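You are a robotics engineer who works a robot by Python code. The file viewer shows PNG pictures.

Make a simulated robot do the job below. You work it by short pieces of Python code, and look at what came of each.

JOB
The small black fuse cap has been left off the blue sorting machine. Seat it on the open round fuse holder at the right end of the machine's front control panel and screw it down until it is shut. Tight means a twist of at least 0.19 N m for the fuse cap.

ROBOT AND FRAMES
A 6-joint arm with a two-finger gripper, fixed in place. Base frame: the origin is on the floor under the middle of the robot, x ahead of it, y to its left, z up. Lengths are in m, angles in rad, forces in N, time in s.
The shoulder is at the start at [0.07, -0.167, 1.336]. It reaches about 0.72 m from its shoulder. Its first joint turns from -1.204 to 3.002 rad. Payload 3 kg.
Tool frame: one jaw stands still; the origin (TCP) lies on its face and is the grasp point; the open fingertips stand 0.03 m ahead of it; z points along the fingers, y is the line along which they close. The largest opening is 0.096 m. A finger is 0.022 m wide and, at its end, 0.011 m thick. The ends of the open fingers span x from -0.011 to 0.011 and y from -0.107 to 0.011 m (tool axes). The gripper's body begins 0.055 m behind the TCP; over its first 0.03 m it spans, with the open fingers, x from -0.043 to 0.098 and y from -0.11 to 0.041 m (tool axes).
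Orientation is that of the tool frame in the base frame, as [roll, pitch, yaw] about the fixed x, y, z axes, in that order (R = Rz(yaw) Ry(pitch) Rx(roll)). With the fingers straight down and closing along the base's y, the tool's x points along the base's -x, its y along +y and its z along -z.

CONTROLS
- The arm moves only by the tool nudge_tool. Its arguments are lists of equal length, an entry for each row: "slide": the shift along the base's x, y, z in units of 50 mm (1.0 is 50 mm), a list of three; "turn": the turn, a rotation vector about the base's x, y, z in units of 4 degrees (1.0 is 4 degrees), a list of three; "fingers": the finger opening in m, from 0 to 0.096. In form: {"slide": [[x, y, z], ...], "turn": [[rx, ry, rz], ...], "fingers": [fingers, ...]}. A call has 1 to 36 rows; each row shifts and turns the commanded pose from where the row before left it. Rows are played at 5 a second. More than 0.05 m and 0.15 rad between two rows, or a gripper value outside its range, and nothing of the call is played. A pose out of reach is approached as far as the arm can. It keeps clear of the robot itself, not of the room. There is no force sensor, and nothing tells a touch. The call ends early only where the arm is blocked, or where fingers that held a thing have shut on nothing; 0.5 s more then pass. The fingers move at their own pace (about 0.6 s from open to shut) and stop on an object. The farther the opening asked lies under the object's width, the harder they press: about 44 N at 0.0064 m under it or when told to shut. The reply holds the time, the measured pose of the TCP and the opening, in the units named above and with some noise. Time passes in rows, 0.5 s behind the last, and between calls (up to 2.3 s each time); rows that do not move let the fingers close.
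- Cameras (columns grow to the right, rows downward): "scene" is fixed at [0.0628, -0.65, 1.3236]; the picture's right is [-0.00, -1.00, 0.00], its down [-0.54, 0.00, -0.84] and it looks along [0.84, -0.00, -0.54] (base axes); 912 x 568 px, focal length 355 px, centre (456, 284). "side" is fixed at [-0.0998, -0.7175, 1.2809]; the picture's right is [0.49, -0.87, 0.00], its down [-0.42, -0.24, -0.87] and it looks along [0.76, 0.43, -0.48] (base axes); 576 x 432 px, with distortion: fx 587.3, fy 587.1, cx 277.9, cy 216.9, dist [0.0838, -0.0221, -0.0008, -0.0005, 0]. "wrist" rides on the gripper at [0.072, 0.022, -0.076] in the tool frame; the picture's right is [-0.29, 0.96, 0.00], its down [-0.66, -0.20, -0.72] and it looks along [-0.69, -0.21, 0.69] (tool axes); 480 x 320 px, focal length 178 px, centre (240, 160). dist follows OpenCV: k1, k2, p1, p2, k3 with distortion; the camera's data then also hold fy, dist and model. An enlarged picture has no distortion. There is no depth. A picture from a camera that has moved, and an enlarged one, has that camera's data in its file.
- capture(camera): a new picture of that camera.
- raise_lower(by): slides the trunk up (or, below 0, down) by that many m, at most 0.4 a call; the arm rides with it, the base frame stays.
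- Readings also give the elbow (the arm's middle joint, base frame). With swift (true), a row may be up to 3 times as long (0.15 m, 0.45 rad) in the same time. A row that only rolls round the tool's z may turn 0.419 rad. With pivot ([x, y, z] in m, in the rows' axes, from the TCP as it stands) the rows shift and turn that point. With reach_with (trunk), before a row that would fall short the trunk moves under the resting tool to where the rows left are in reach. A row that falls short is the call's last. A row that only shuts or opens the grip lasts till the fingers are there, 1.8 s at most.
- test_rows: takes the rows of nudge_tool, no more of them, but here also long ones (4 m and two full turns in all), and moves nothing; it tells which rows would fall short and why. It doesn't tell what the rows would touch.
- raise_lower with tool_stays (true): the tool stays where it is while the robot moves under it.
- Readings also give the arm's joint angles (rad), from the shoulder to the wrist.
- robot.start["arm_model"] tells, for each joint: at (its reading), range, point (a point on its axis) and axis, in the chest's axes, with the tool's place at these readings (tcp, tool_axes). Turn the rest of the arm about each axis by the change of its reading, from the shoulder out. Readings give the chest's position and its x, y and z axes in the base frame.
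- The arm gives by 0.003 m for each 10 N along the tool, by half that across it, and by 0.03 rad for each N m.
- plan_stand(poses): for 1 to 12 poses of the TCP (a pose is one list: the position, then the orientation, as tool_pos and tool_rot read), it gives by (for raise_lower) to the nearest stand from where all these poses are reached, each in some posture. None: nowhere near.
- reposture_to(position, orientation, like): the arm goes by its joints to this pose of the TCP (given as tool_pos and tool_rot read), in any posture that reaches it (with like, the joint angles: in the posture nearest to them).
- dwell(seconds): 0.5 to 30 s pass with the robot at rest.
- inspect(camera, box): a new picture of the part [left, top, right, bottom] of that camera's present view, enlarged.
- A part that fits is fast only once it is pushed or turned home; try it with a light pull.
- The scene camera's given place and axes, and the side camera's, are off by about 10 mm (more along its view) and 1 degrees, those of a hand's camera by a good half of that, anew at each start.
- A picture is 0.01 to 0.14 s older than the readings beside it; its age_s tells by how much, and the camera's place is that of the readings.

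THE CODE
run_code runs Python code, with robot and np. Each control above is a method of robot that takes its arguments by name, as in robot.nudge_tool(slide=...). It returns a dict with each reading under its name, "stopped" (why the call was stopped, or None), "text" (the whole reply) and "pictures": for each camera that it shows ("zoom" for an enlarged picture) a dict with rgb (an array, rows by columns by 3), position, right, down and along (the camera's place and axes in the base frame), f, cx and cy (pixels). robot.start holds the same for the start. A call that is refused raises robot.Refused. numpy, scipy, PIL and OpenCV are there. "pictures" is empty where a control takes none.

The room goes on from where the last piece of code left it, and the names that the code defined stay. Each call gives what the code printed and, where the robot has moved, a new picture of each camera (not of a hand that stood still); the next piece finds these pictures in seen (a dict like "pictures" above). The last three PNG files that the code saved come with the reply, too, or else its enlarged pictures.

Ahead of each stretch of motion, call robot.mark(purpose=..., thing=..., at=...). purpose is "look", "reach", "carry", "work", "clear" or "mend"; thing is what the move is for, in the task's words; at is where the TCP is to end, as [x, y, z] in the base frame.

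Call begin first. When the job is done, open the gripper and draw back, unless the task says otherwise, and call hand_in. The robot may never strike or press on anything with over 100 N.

Request:
begin()

```text
The code runs in /workdir/runs/start0.
time: 0.0
tool_pos: [0.3015, -0.4212, 0.9501]
tool_rot: [3.141, 0.001, 3.141]
gripper_width: 0.096
joint angles: [-0.672, 1.463, 0.0, 1.913, 1.215, -0.981, 0.414]
elbow: [0.0748, -0.4283, 1.2959]
trunk travel left (down, up): [-0.913, 0.027]
chest position: [0.0005, -0.0038, 1.3357]
chest axes: [[1.0, 0.0002, 0.0], [-0.0002, 1.0, 0.0028], [0.0, -0.0028, 1.0]]
at 0 s; pictures: scene, wrist, side
```

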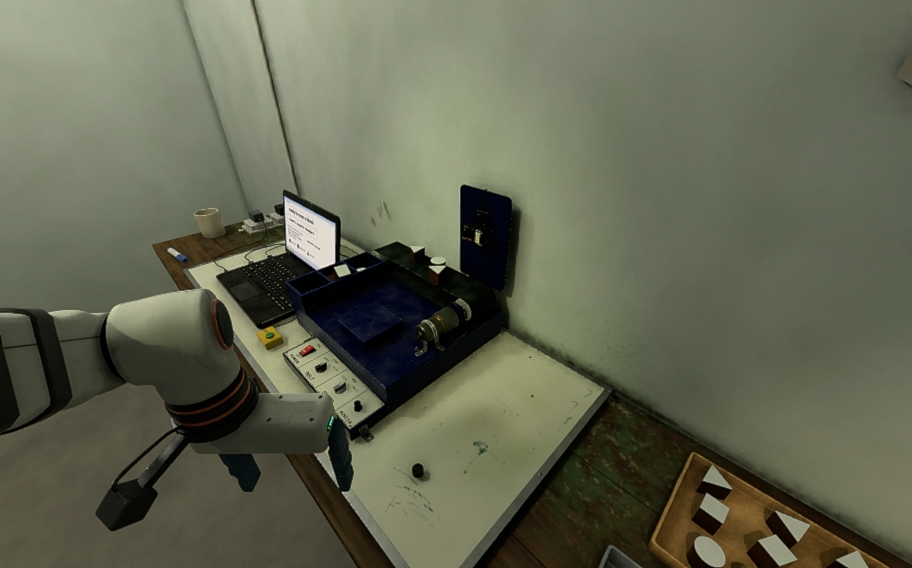

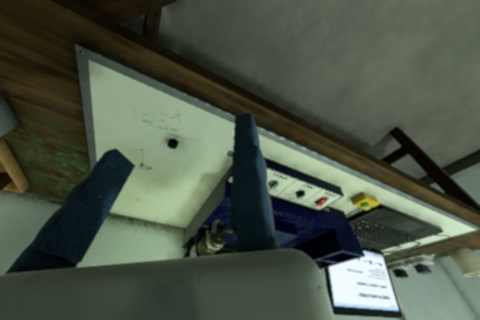

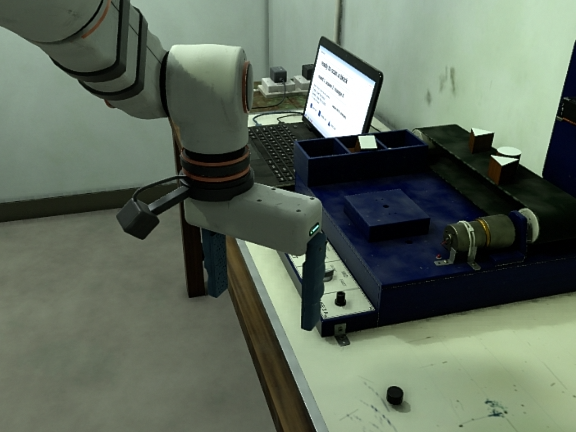

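```python
import json
print({k:v for k,v in robot.start.items() if k not in('pictures',)})
from PIL import Image
Z={}
def zoom(cam,box,name):
    r=robot.inspect(camera=cam,box=box)
    p=r['pictures']['zoom']; Z[name]=p
    Image.fromarray(p['rgb']).save(name+'.png')
    print(name,p['rgb'].shape,{k:v for k,v in p.items() if k!='rgb'})
    return p
zoom('scene',[320,370,440,490],'a')
zoom('side',[300,260,420,350],'b')
zoom('side',[350,360,446,432],'c')
```

```text
{'stopped': None, 'text': 'time: 0.0\ntool_pos: [0.3015, -0.4212, 0.9501]\ntool_rot: [3.141, 0.001, 3.141]\ngripper_width: 0.096\njoint angles: [-0.672, 1.463, 0.0, 1.913, 1.215, -0.981, 0.414]\nelbow: [0.0748, -0.4283, 1.2959]\ntrunk travel left (down, up): [-0.913, 0.027]\nchest position: [0.0005, -0.0038, 1.3357]\nchest axes: [[1.0, 0.0002, 0.0], [-0.0002, 1.0, 0.0028], [0.0, -0.0028, 1.0]]', 'time': 0.0, 'tool_pos': [0.3015, -0.4212, 0.9501], 'tool_rot': [3.141, 0.001, 3.141], 'gripper_width': 0.096, 'joint angles': [-0.672, 1.463, 0.0, 1.913, 1.215, -0.981, 0.414], 'elbow': [0.0748, -0.4283, 1.2959], 'trunk travel left (down, up)': [-0.913, 0.027], 'chest position': [0.0005, -0.0038, 1.3357], 'chest axes': [[1.0, 0.0002, 0.0], [-0.0002, 1.0, 0.0028], [0.0, -0.0028, 1.0]], 'arm_model': {'at': [-0.67125, 1.46206, 0.0, 1.91306, 1.21475, -0.98018, 0.41364], 'range': [[-1.15192, 2.96706], [-0.40143, 2.56563], [0.0, 0.0], [0.03491, 2.51327], [-2.86234, 2.86234], [-2.00713, 2.00713], [-3.00197, 3.00197]], 'point': [[0.07, -0.0989, 0.0003], [0.07, -0.1632, 0.0004], [0.0647, -0.2415, -0.006], [0.0739, -0.4243, -0.0383], [0.143, -0.4223, -0.0929], [0.3011, -0.4154, -0.192], [0.301, -0.4156, -0.247]], 'axis': [[0.0, -1.0, 0.0028], [-0.783, 0.0018, 0.622], [0.0, 0.0, 0.0], [0.6183, -0.1063, 0.7787], [0.7602, 0.3321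, -0.5584], [0.4023, -0.9155, 0.0032], [-0.0004, -0.0036, -1.0]], 'slides': [False, False, False, False, False, False, False], 'tcp': [0.301, -0.4161, -0.382], 'tool_axes': [[-1.0, -0.0003, 0.0004], [-0.0003, 1.0, -0.0036], [-0.0004, -0.0036, -1.0]]}}
a (568, 912, 3) {'position': array([ 0.0628, -0.65  ,  1.3236]), 'right': array([-0.0023, -1.    ,  0.    ]), 'down': array([-0.5387,  0.0012, -0.8425]), 'along': array([ 0.8425, -0.0019, -0.5387]), 'f': 1681.3, 'cx': 815.7, 'cy': -407.1, 'age_s': 0.025}
b (435, 576, 3) {'position': array([-0.0998, -0.7175,  1.2809]), 'right': array([ 0.4941, -0.8694,  0.    ]), 'down': array([-0.4215, -0.2395, -0.8746]), 'along': array([ 0.7604,  0.4321, -0.4848]), 'f': 2833.0, 'cx': -106.6, 'cy': -205.9, 'age_s': 0.029}
c (435, 576, 3) {'position': array([-0.0998, -0.7175,  1.2809]), 'right': array([ 0.4941, -0.8694,  0.    ]), 'down': array([-0.4215, -0.2395, -0.8746]), 'along': array([ 0.7604,  0.4321, -0.4848]), 'f': 3558.9, 'cx': -432.5, 'cy': -857.0, 'age_s': 0.029}
at 0 s; pictures: a.png, b.png, c.png
```

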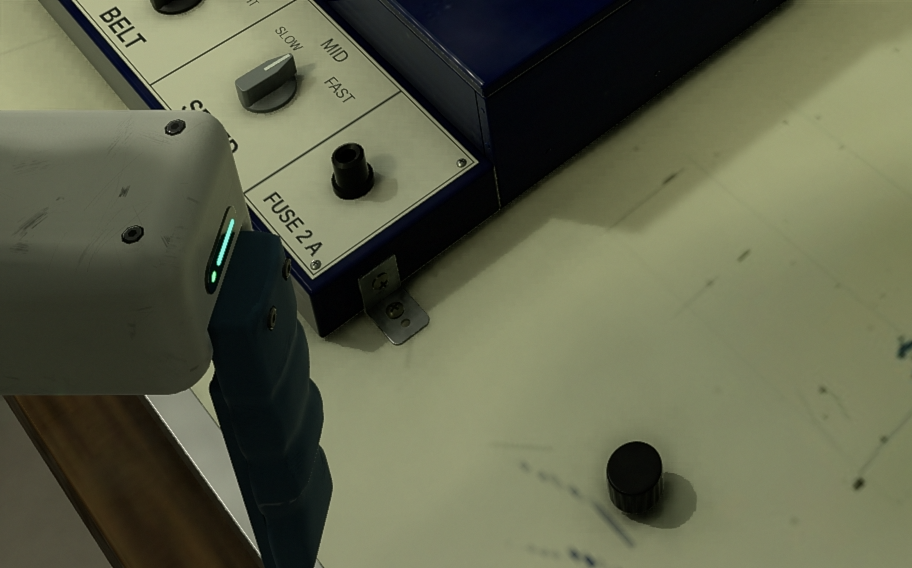

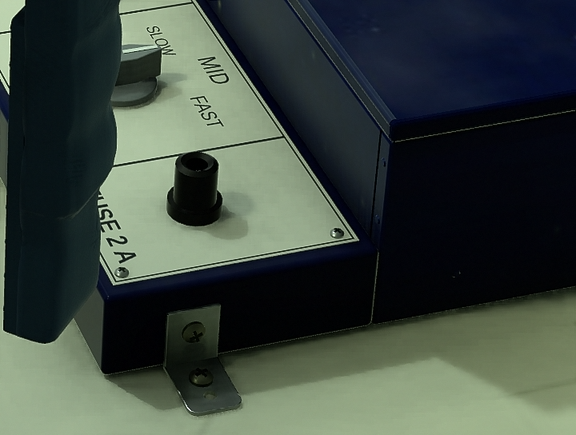

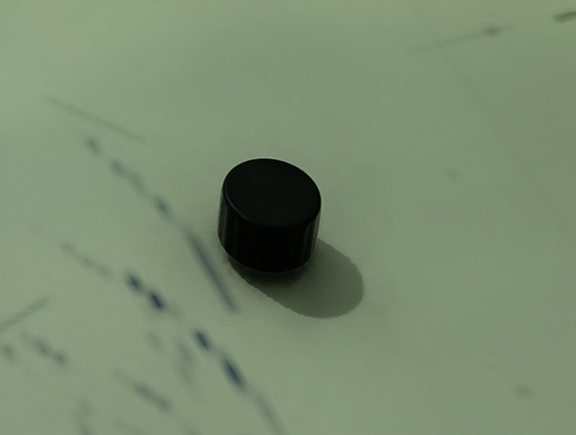

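```python
def zoomg(cam,box,name,g=0.5):
    r=robot.inspect(camera=cam,box=box)
    p=r['pictures']['zoom']; Z[name]=p
    im=(255*(p['rgb']/255.)**g).astype(np.uint8)
    Image.fromarray(im).save(name+'.png')
    print(name,p['rgb'].shape,{k:(v.tolist() if hasattr(v,'tolist') else v) for k,v in p.items() if k!='rgb'})
    return p
zoomg('scene',[394,455,442,485],'sc_cap')
zoomg('side',[371,377,419,413],'sd_cap')
zoomg('wrist',[143,123,203,163],'w_cap')
print({k:v for k,v in robot.start['pictures']['wrist'].items() if k!='rgb'})
```

```text
sc_cap (568, 912, 3) {'position': [0.0628, -0.65, 1.3236], 'right': [-0.0023, -1.0, 0.0], 'down': [-0.5387, 0.0012, -0.8425], 'along': [0.8425, -0.0019, -0.5387], 'f': 5683.3, 'cx': 1064.0, 'cy': -2692.0, 'age_s': 0.025}
sd_cap (435, 576, 3) {'position': [-0.0998, -0.7175, 1.2809], 'right': [0.4941, -0.8694, 0.0], 'down': [-0.4215, -0.2395, -0.8746], 'along': [0.7604, 0.4321, -0.4848], 'f': 7111.6, 'cx': -1116.5, 'cy': -1919.2, 'age_s': 0.029}
w_cap (320, 480, 3) {'position': [0.2279, -0.4005, 1.0285], 'right': [0.2915, 0.9565, 0.0027], 'down': [0.6599, -0.2032, 0.7233], 'along': [0.6925, -0.209, -0.6905], 'f': 1421.1, 'cx': 776.0, 'cy': 296.0, 'age_s': 0.023}
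{'position': array([ 0.2279, -0.4005,  1.0285]), 'right': array([0.2915, 0.9565, 0.0027]), 'down': array([ 0.6599, -0.2032,  0.7233]), 'along': array([ 0.6925, -0.209 , -0.6905]), 'f': 177.6, 'cx': 240.0, 'cy': 160.0, 'age_s': 0.023}
at 0 s; pictures: sc_cap.png, sd_cap.png, w_cap.png
```

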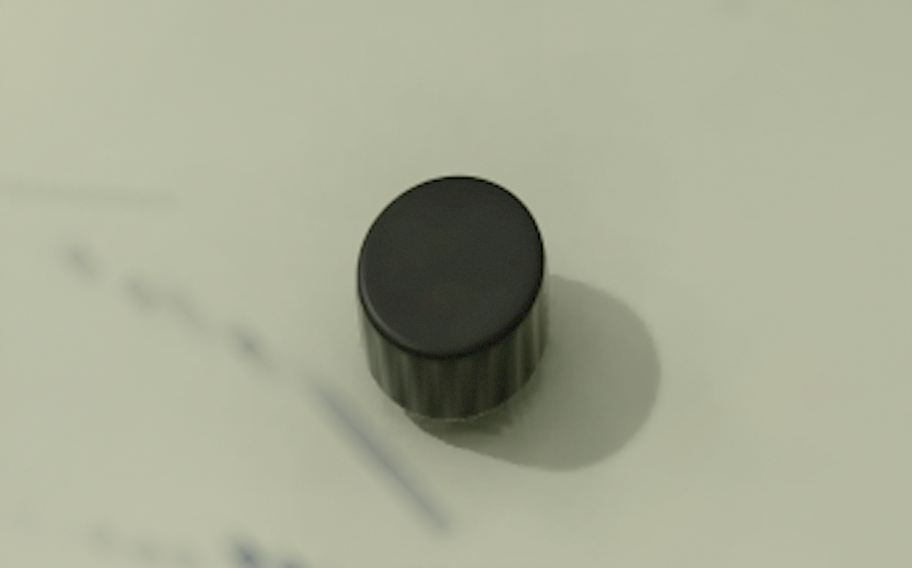

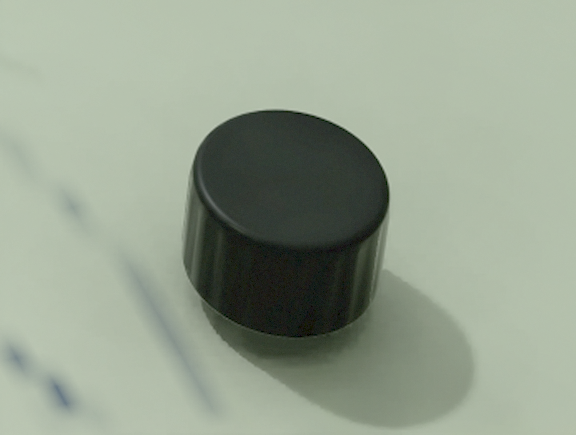

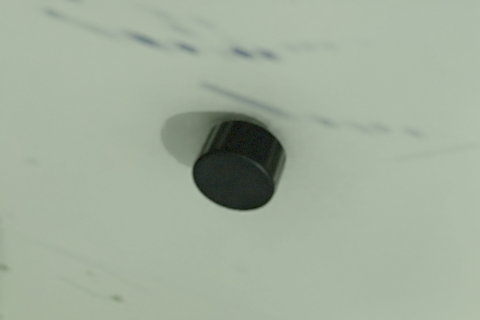

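```python
zoomg('scene',[334,390,382,420],'sc_h')
zoomg('side',[317,280,365,316],'sd_h')
zoomg('wrist',[0,40,360,280],'w_all',0.7)
```

```text
sc_h (568, 912, 3) {'position': [0.0628, -0.65, 1.3236], 'right': [-0.0023, -1.0, 0.0], 'down': [-0.5387, 0.0012, -0.8425], 'along': [0.8425, -0.0019, -0.5387], 'f': 5683.3, 'cx': 2024.0, 'cy': -1652.0, 'age_s': 0.025}
sd_h (435, 576, 3) {'position': [-0.0998, -0.7175, 1.2809], 'right': [0.4941, -0.8694, 0.0], 'down': [-0.4215, -0.2395, -0.8746], 'along': [0.7604, 0.4321, -0.4848], 'f': 7063.1, 'cx': -469.0, 'cy': -756.1, 'age_s': 0.029}
w_all (320, 480, 3) {'position': [0.2279, -0.4005, 1.0285], 'right': [0.2915, 0.9565, 0.0027], 'down': [0.6599, -0.2032, 0.7233], 'along': [0.6925, -0.209, -0.6905], 'f': 236.9, 'cx': 320.0, 'cy': 160.0, 'age_s': 0.023}
at 0 s; pictures: sc_h.png, sd_h.png, w_all.png
```

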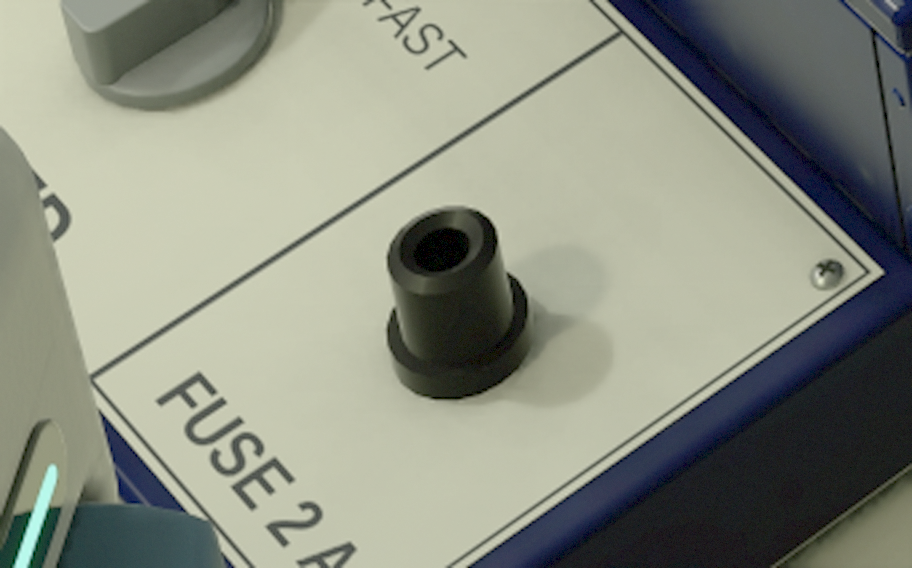

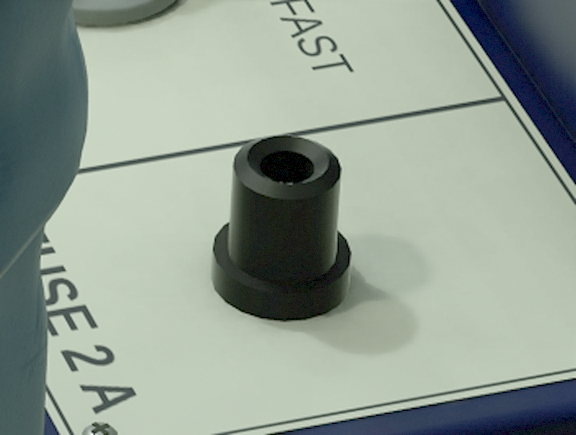

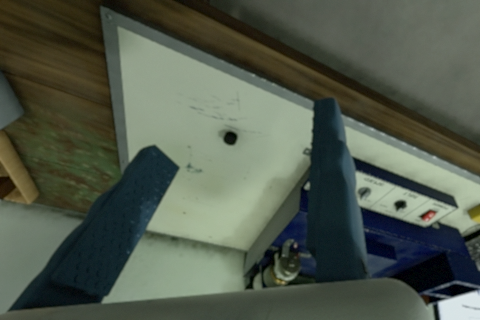

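```python
def ray(p,u,v):
    d=np.array(p['along'])+np.array(p['right'])*(u-p['cx'])/p['f']+np.array(p['down'])*(v-p['cy'])/p['f']
    return np.array(p['position'],float),d/np.linalg.norm(d)
def tri(rays):
    A=np.zeros((3,3));b=np.zeros(3)
    for o,d in rays:
        M=np.eye(3)-np.outer(d,d);A+=M;b+=M@o
    X=np.linalg.solve(A,b)
    return X,[np.linalg.norm(np.cross(X-o,d)) for o,d in rays]
def proj(p,X):
    d=np.array(X)-np.array(p['position']);z=d@np.array(p['along'])
    return np.array([p['cx']+p['f']*(d@np.array(p['right']))/z,p['cy']+p['f']*(d@np.array(p['down']))/z])
rc=[ray(Z['sc_cap'],452,265),ray(Z['sd_cap'],292,180),ray(Z['w_cap'],233,180)]
print(tri(rc),tri(rc[:2]),tri(rc[1:]),tri(rc[::2]))
print(tri([ray(Z['sc_h'],442,247),ray(Z['sd_h'],287,163)]))
zoomg('scene',[205,410,365,510],'sc_f',0.5)
zoomg('side',[185,225,345,345],'sd_f',0.5)
zoomg('wrist',[80,90,290,230],'w_f',0.5)
```

```text
(array([ 0.39416752, -0.58818133,  0.77515692]), [np.float64(0.013622873152811991), np.float64(0.004139907233114692), np.float64(0.010019284295054423)]) (array([ 0.35309033, -0.59787263,  0.82119512]), [np.float64(0.002785280836184359), np.float64(0.00278528083618435)]) (array([ 0.40430402, -0.58839469,  0.7736243 ]), [np.float64(0.0022243835670413352), np.float64(0.002224383567041378)]) (array([ 0.39350296, -0.58784243,  0.77252144]), [np.float64(0.011761448515595343), np.float64(0.011761448515595515)])
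(array([ 0.44911492, -0.49170018,  0.84694377]), [np.float64(0.002757473928951139), np.float64(0.0027574739289512747)])
sc_f (568, 912, 3) {'position': [0.0628, -0.65, 1.3236], 'right': [-0.0023, -1.0, 0.0], 'down': [-0.5387, 0.0012, -0.8425], 'along': [0.8425, -0.0019, -0.5387], 'f': 2017.6, 'cx': 1427.3, 'cy': -715.7, 'age_s': 0.025}
sd_f (435, 576, 3) {'position': [-0.0998, -0.7175, 1.2809], 'right': [0.4941, -0.8694, 0.0], 'down': [-0.4215, -0.2395, -0.8746], 'along': [0.7604, 0.4321, -0.4848], 'f': 2118.2, 'cx': 334.2, 'cy': -27.5, 'age_s': 0.029}
w_f (320, 480, 3) {'position': [0.2279, -0.4005, 1.0285], 'right': [0.2915, 0.9565, 0.0027], 'down': [0.6599, -0.2032, 0.7233], 'along': [0.6925, -0.209, -0.6905], 'f': 406.0, 'cx': 365.7, 'cy': 160.0, 'age_s': 0.023}
at 0 s; pictures: sc_f.png, sd_f.png, w_f.png
```

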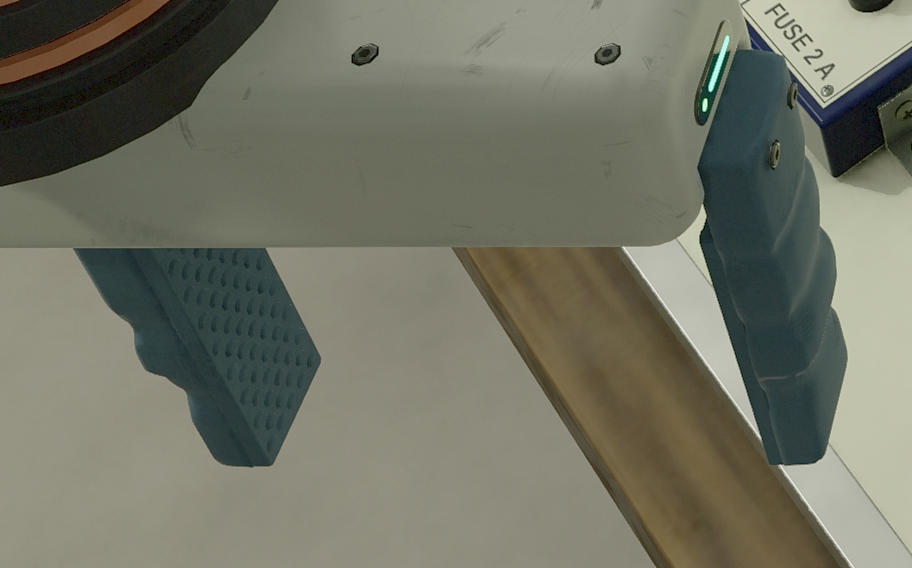

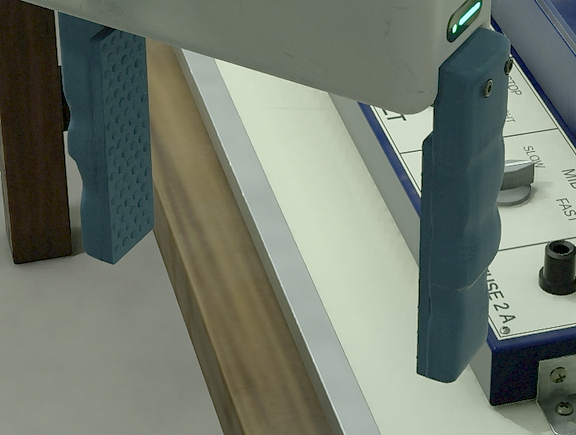

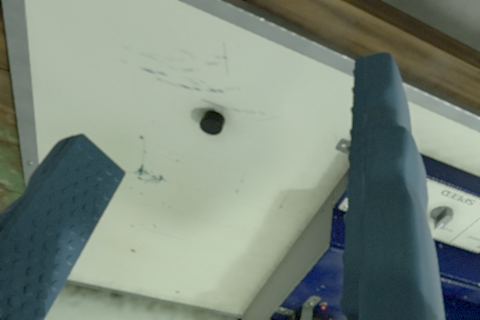

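```python
from scipy.spatial.transform import Rotation as Rot
for i in range(4):
    r=robot.capture(camera='wrist')
    p=r['pictures']['wrist']
    print({k:v for k,v in r.items() if k not in('pictures',)})
    print({k:v for k,v in p.items() if k!='rgb'})
R0=Rot.from_euler('xyz',robot.start['tool_rot']).as_matrix(); t0=np.array(robot.start['tool_pos'])
for nm in['sc_f','sd_f','w_f']:
    print(nm)
    for y in(0.011,0,-0.096,-0.107):
        print(y,[proj(Z[nm],t0+R0@np.array([x,y,0.03])).round(1).tolist() for x in(0.011,-0.011)])
```

```text
{'stopped': None, 'text': 'taken', 'taken': ''}
{'position': array([ 0.2279, -0.4005,  1.0285]), 'right': array([0.2915, 0.9565, 0.0027]), 'down': array([ 0.6599, -0.2032,  0.7233]), 'along': array([ 0.6925, -0.209 , -0.6905]), 'f': 177.6, 'cx': 240.0, 'cy': 160.0, 'age_s': 0.023}
{'stopped': None, 'text': 'taken', 'taken': ''}
{'position': array([ 0.2279, -0.4005,  1.0285]), 'right': array([0.2915, 0.9565, 0.0027]), 'down': array([ 0.6599, -0.2032,  0.7233]), 'along': array([ 0.6925, -0.209 , -0.6905]), 'f': 177.6, 'cx': 240.0, 'cy': 160.0, 'age_s': 0.023}
{'stopped': None, 'text': 'taken', 'taken': ''}
{'position': array([ 0.2279, -0.4005,  1.0285]), 'right': array([0.2915, 0.9565, 0.0027]), 'down': array([ 0.6599, -0.2032,  0.7233]), 'along': array([ 0.6925, -0.209 , -0.6905]), 'f': 177.6, 'cx': 240.0, 'cy': 160.0, 'age_s': 0.023}
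{'stopped': None, 'text': 'taken', 'taken': ''}
{'position': array([ 0.2279, -0.4005,  1.0285]), 'right': array([0.2915, 0.9565, 0.0027]), 'down': array([ 0.6599, -0.2032,  0.7233]), 'along': array([ 0.6925, -0.209 , -0.6905]), 'f': 177.6, 'cx': 240.0, 'cy': 160.0, 'age_s': 0.023}
sc_f
0.011 [[241.0, 358.1], [292.3, 255.5]]
0 [[295.4, 358.0], [344.3, 255.4]]
-0.096 [[769.4, 357.4], [797.8, 254.9]]
-0.107 [[823.7, 357.3], [849.7, 254.8]]
sd_f
0.011 [[73.8, 243.8], [117.9, 204.8]]
0 [[105.5, 255.3], [149.1, 215.7]]
-0.096 [[405.0, 363.8], [443.1, 318.2]]
-0.107 [[442.2, 377.3], [479.5, 330.9]]
w_f
0.011 [[395.1, 41.5], [411.0, 98.3]]
0 [[359.7, 51.1], [379.2, 105.9]]
-0.096 [[99.1, 121.7], [141.3, 162.8]]
-0.107 [[73.8, 128.5], [117.8, 168.4]]
at 0 s; pictures: none, as the robot has not moved
```

```python
import cv2,time
SZ={'scene':(912,568),'side':(576,432),'wrist':(480,320)}
BASE={'scene':(355.2,456,284),'side':(587.3,277.9,216.9),'wrist':(177.6,240,160)}
def mosaic(cam,box,S=5):
    W,H=SZ[cam];f,cx,cy=BASE[cam]
    l,t,r,b=box
    out=np.zeros((int((b-t)*S),int((r-l)*S),3),np.uint8)
    tw,th=W//S,H//S
    xs=np.linspace(l,max(l,r-tw),max(1,int(np.ceil((r-l-tw)/(tw*0.85)))+1)); ys=np.linspace(t,max(t,b-th),max(1,int(np.ceil((b-t-th)/(th*0.85)))+1))
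    F,CX,CY=f*S,(cx-l)*S,(cy-t)*S
    for x in xs:
        for y in ys:
            x=int(x);y=int(y)
            p=robot.inspect(camera=cam,box=[x,y,min(W,x+tw),min(H,y+th)])['pictures']['zoom']
            k=F/p['f']
            M=np.array([[k,0,CX-0.5-k*(p['cx']-0.5)],[0,k,CY-0.5-k*(p['cy']-0.5)]])
            w=cv2.warpAffine(p['rgb'],M,out.shape[1::-1],flags=cv2.INTER_CUBIC,borderMode=cv2.BORDER_REPLICATE)
            m=cv2.warpAffine(np.ones(p['rgb'].shape[:2],np.uint8),M,out.shape[1::-1],flags=cv2.INTER_NEAREST)>0
            out[m]=w[m]
    return dict(rgb=out,position=p['position'],right=p['right'],down=p['down'],along=p['along'],f=F,cx=CX,cy=CY,cam=cam)
def gam(a,g=0.6): return (255*(a/255.)**g).astype(np.uint8)
def save(a,n,g=0.6): Image.fromarray(gam(a,g)).save(n+'.png')
t=time.time()
Z['SC0']=mosaic('scene',[150,170,640,568],5)
Z['SD0']=mosaic('side',[170,20,576,432],4)
Z['W0']=mosaic('wrist',[50,30,480,320],6)
print(time.time()-t)
for n in('SC0','SD0','W0'): save(Z[n]['rgb'],n); print(Z[n]['rgb'].shape)
```

```text
54.67012643814087
(1990, 2450, 3)
(1648, 1624, 3)
(1740, 2580, 3)
at 0 s; pictures: SD0.png
```

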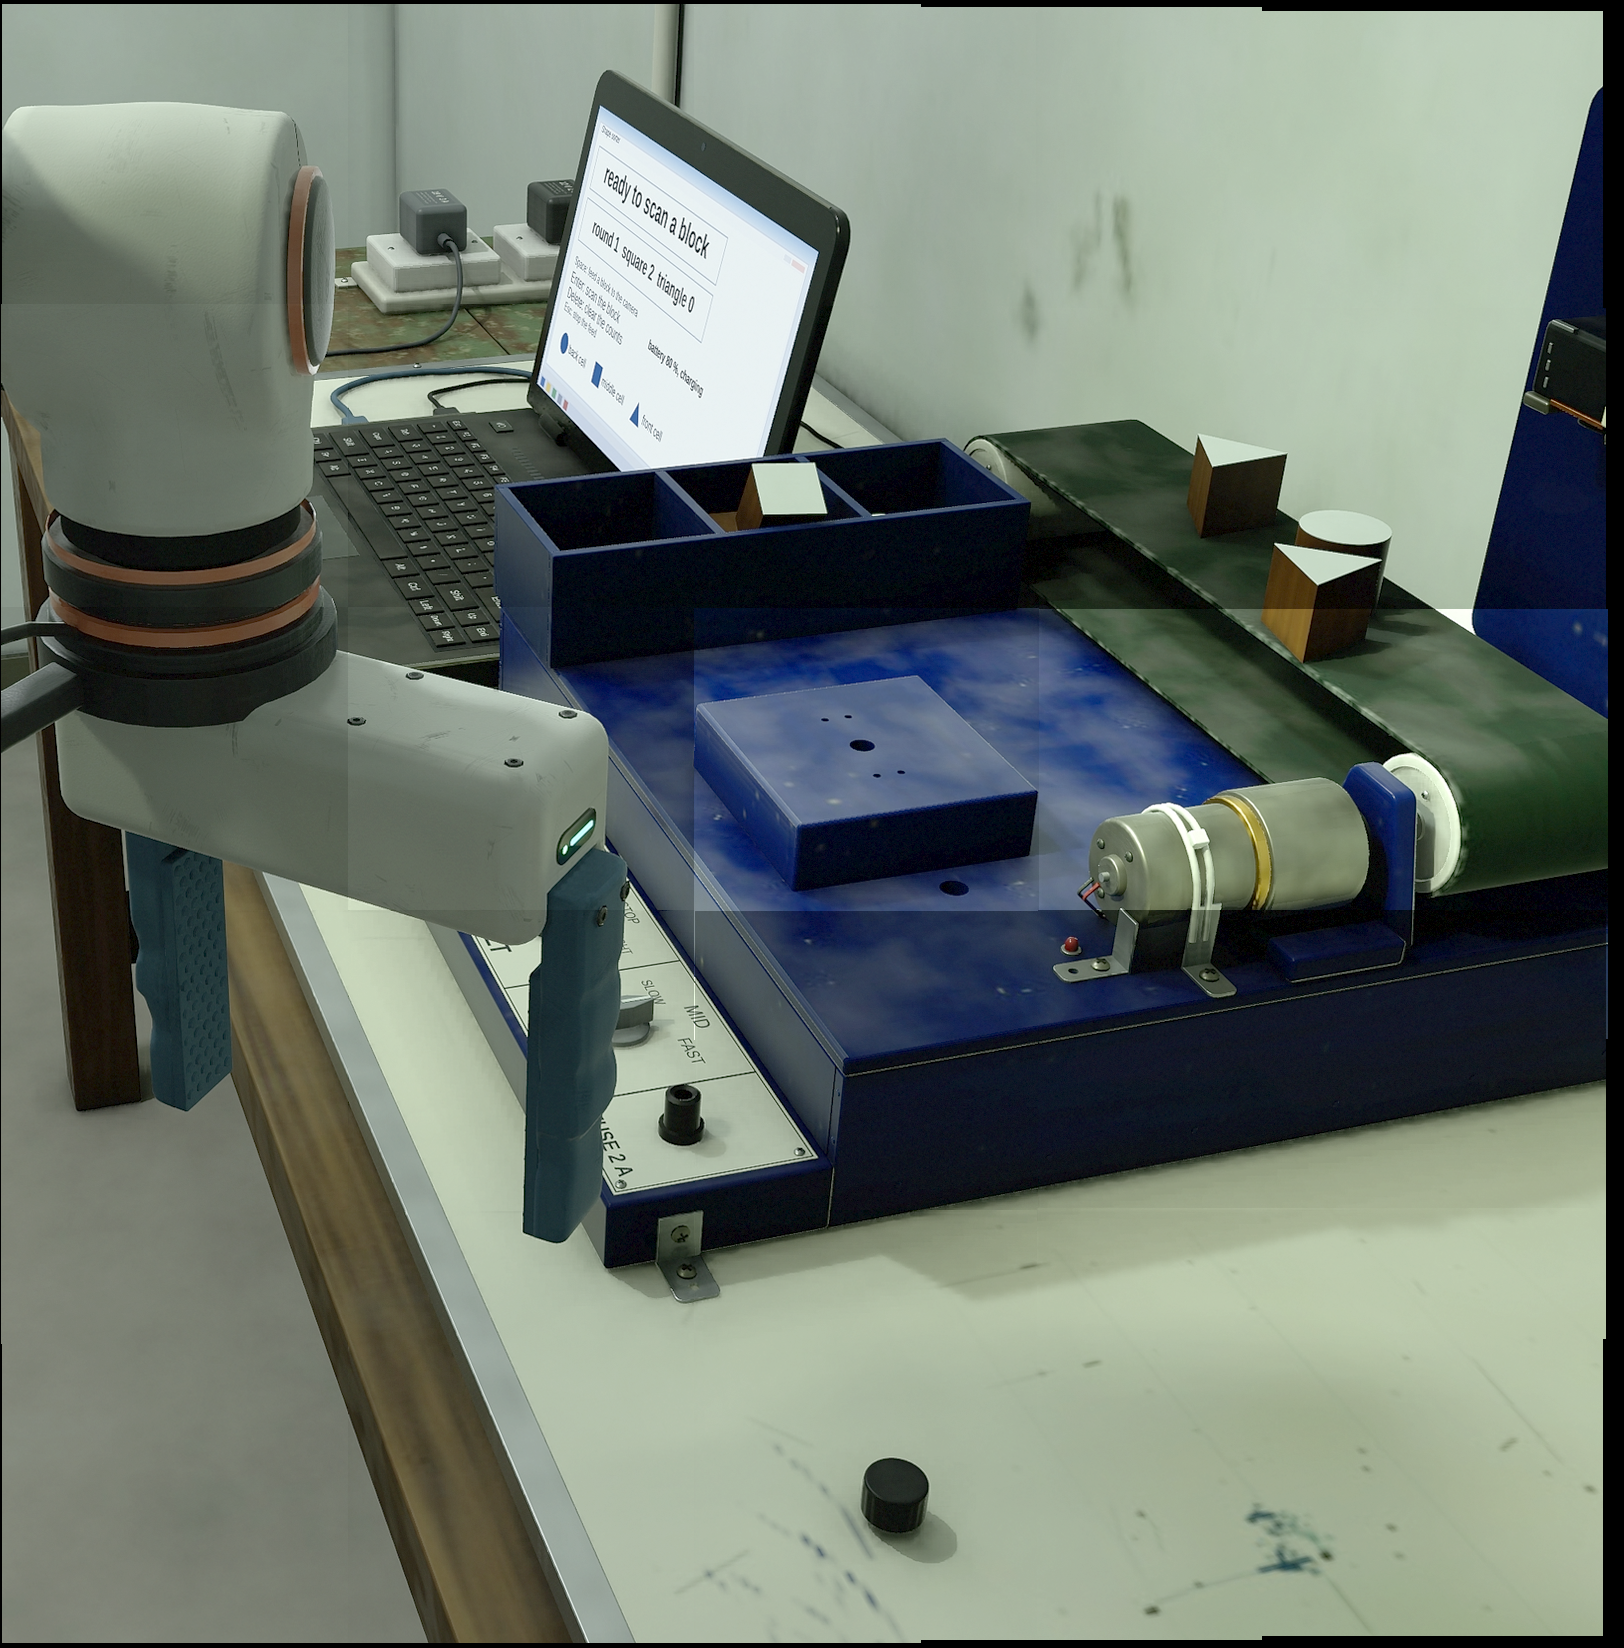

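```python
save(Z['SC0']['rgb'][0:1000,400:2000],'a')
save(Z['SC0']['rgb'][900:1990,400:2400],'b')
```

```text
at 0 s; pictures: a.png, b.png
```

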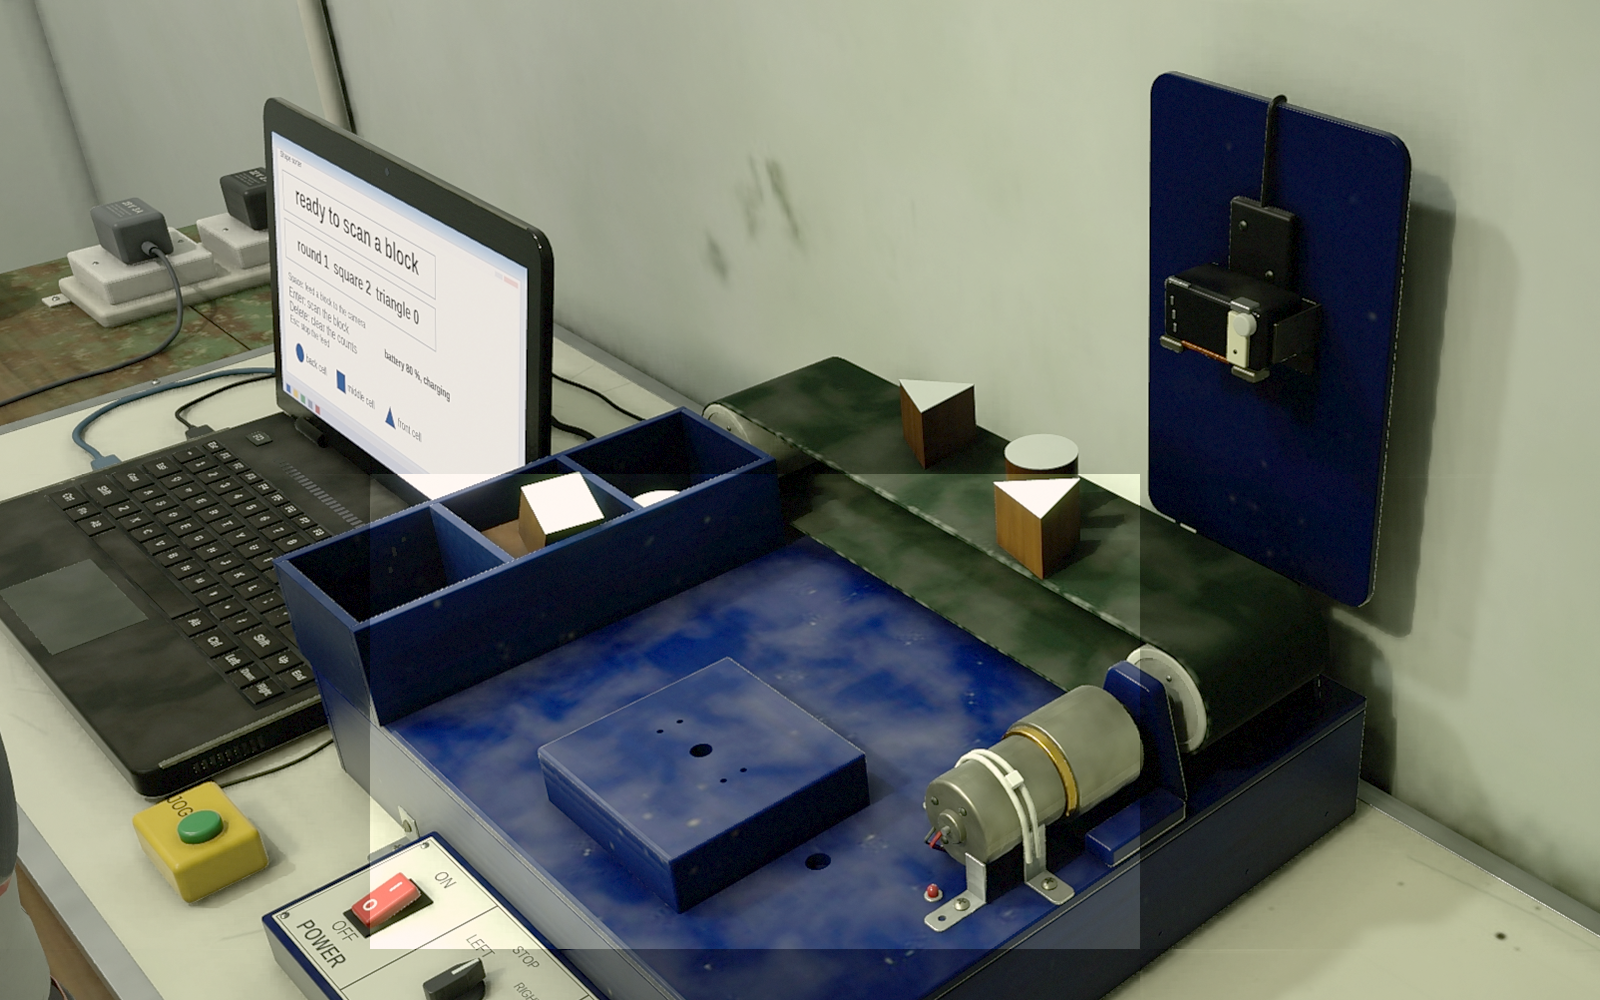

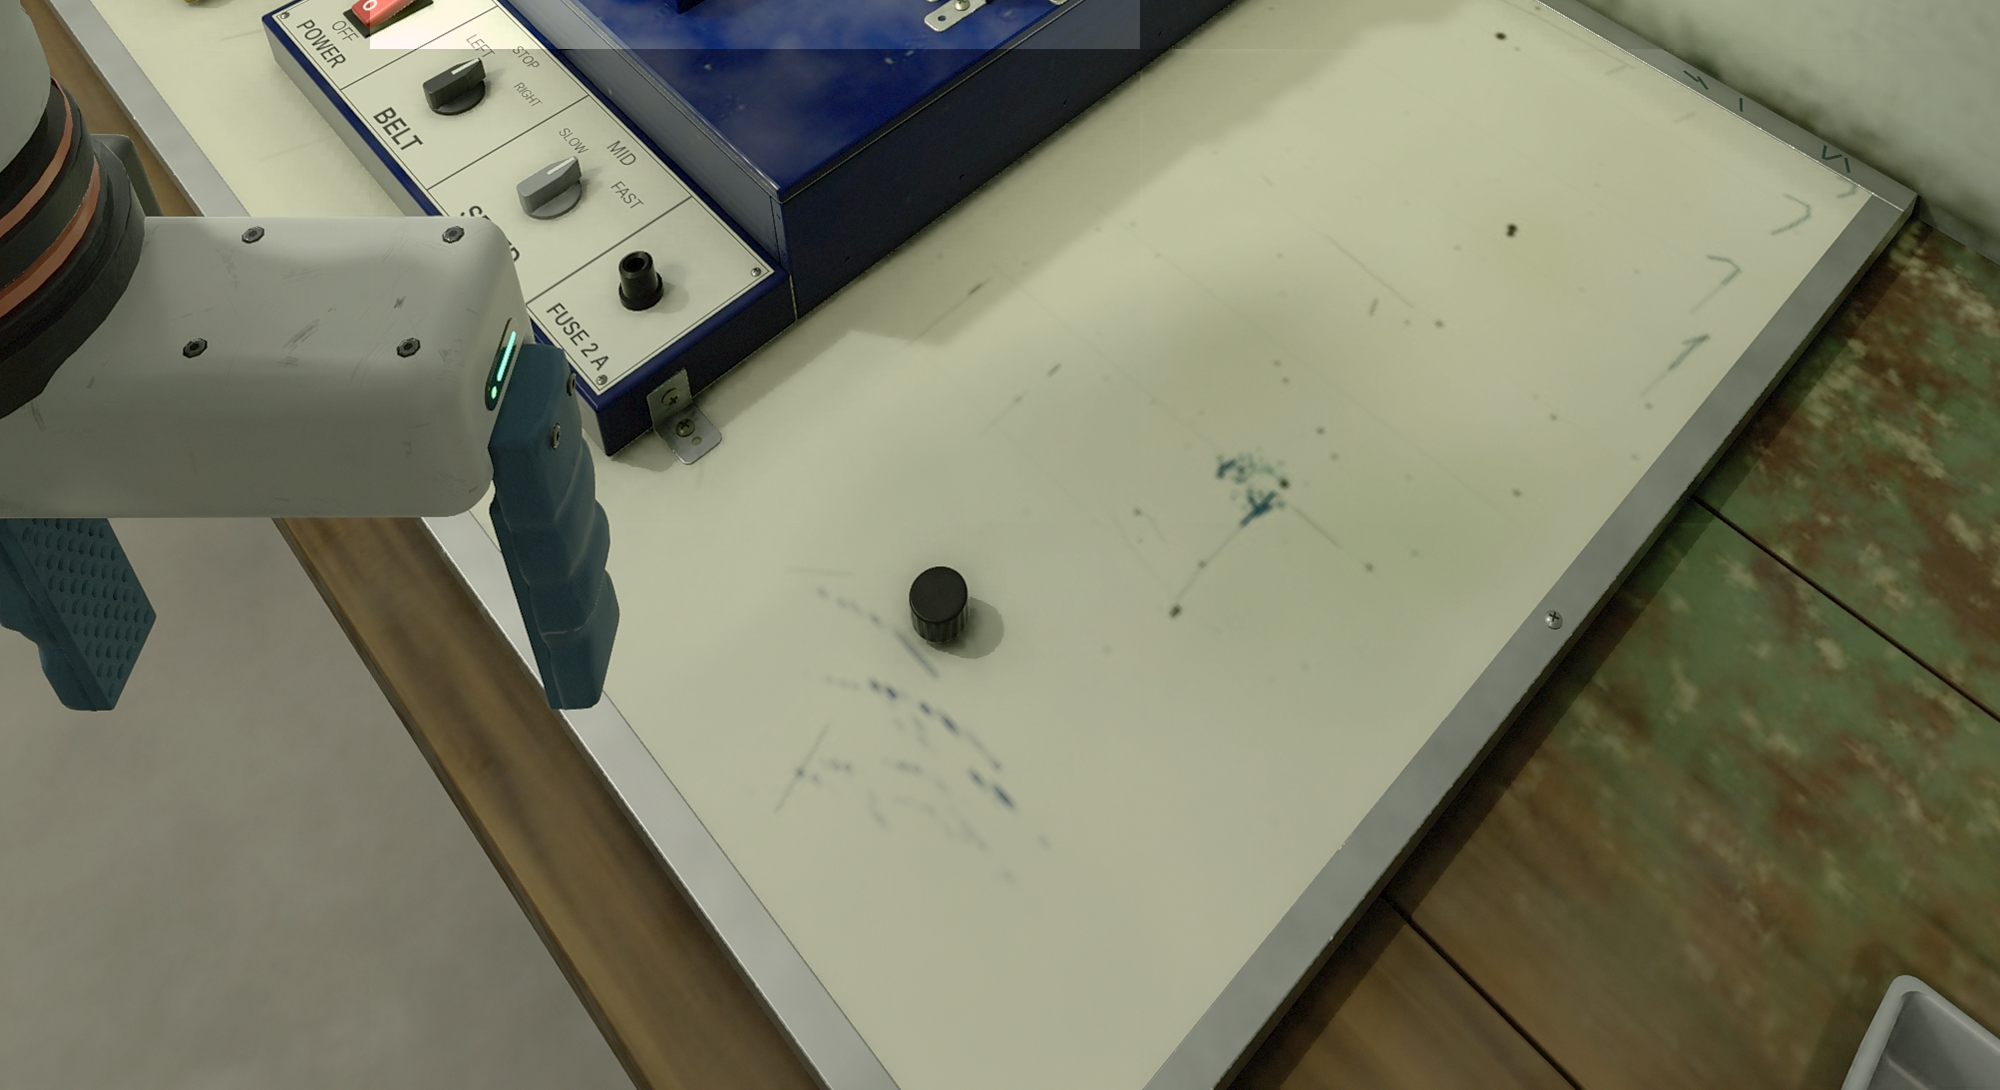

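```python
save(Z['W0']['rgb'][0:1400,0:1400],'a')
save(Z['W0']['rgb'][600:1740,1200:2580],'b')
```

```text
at 0 s; pictures: a.png, b.png
```

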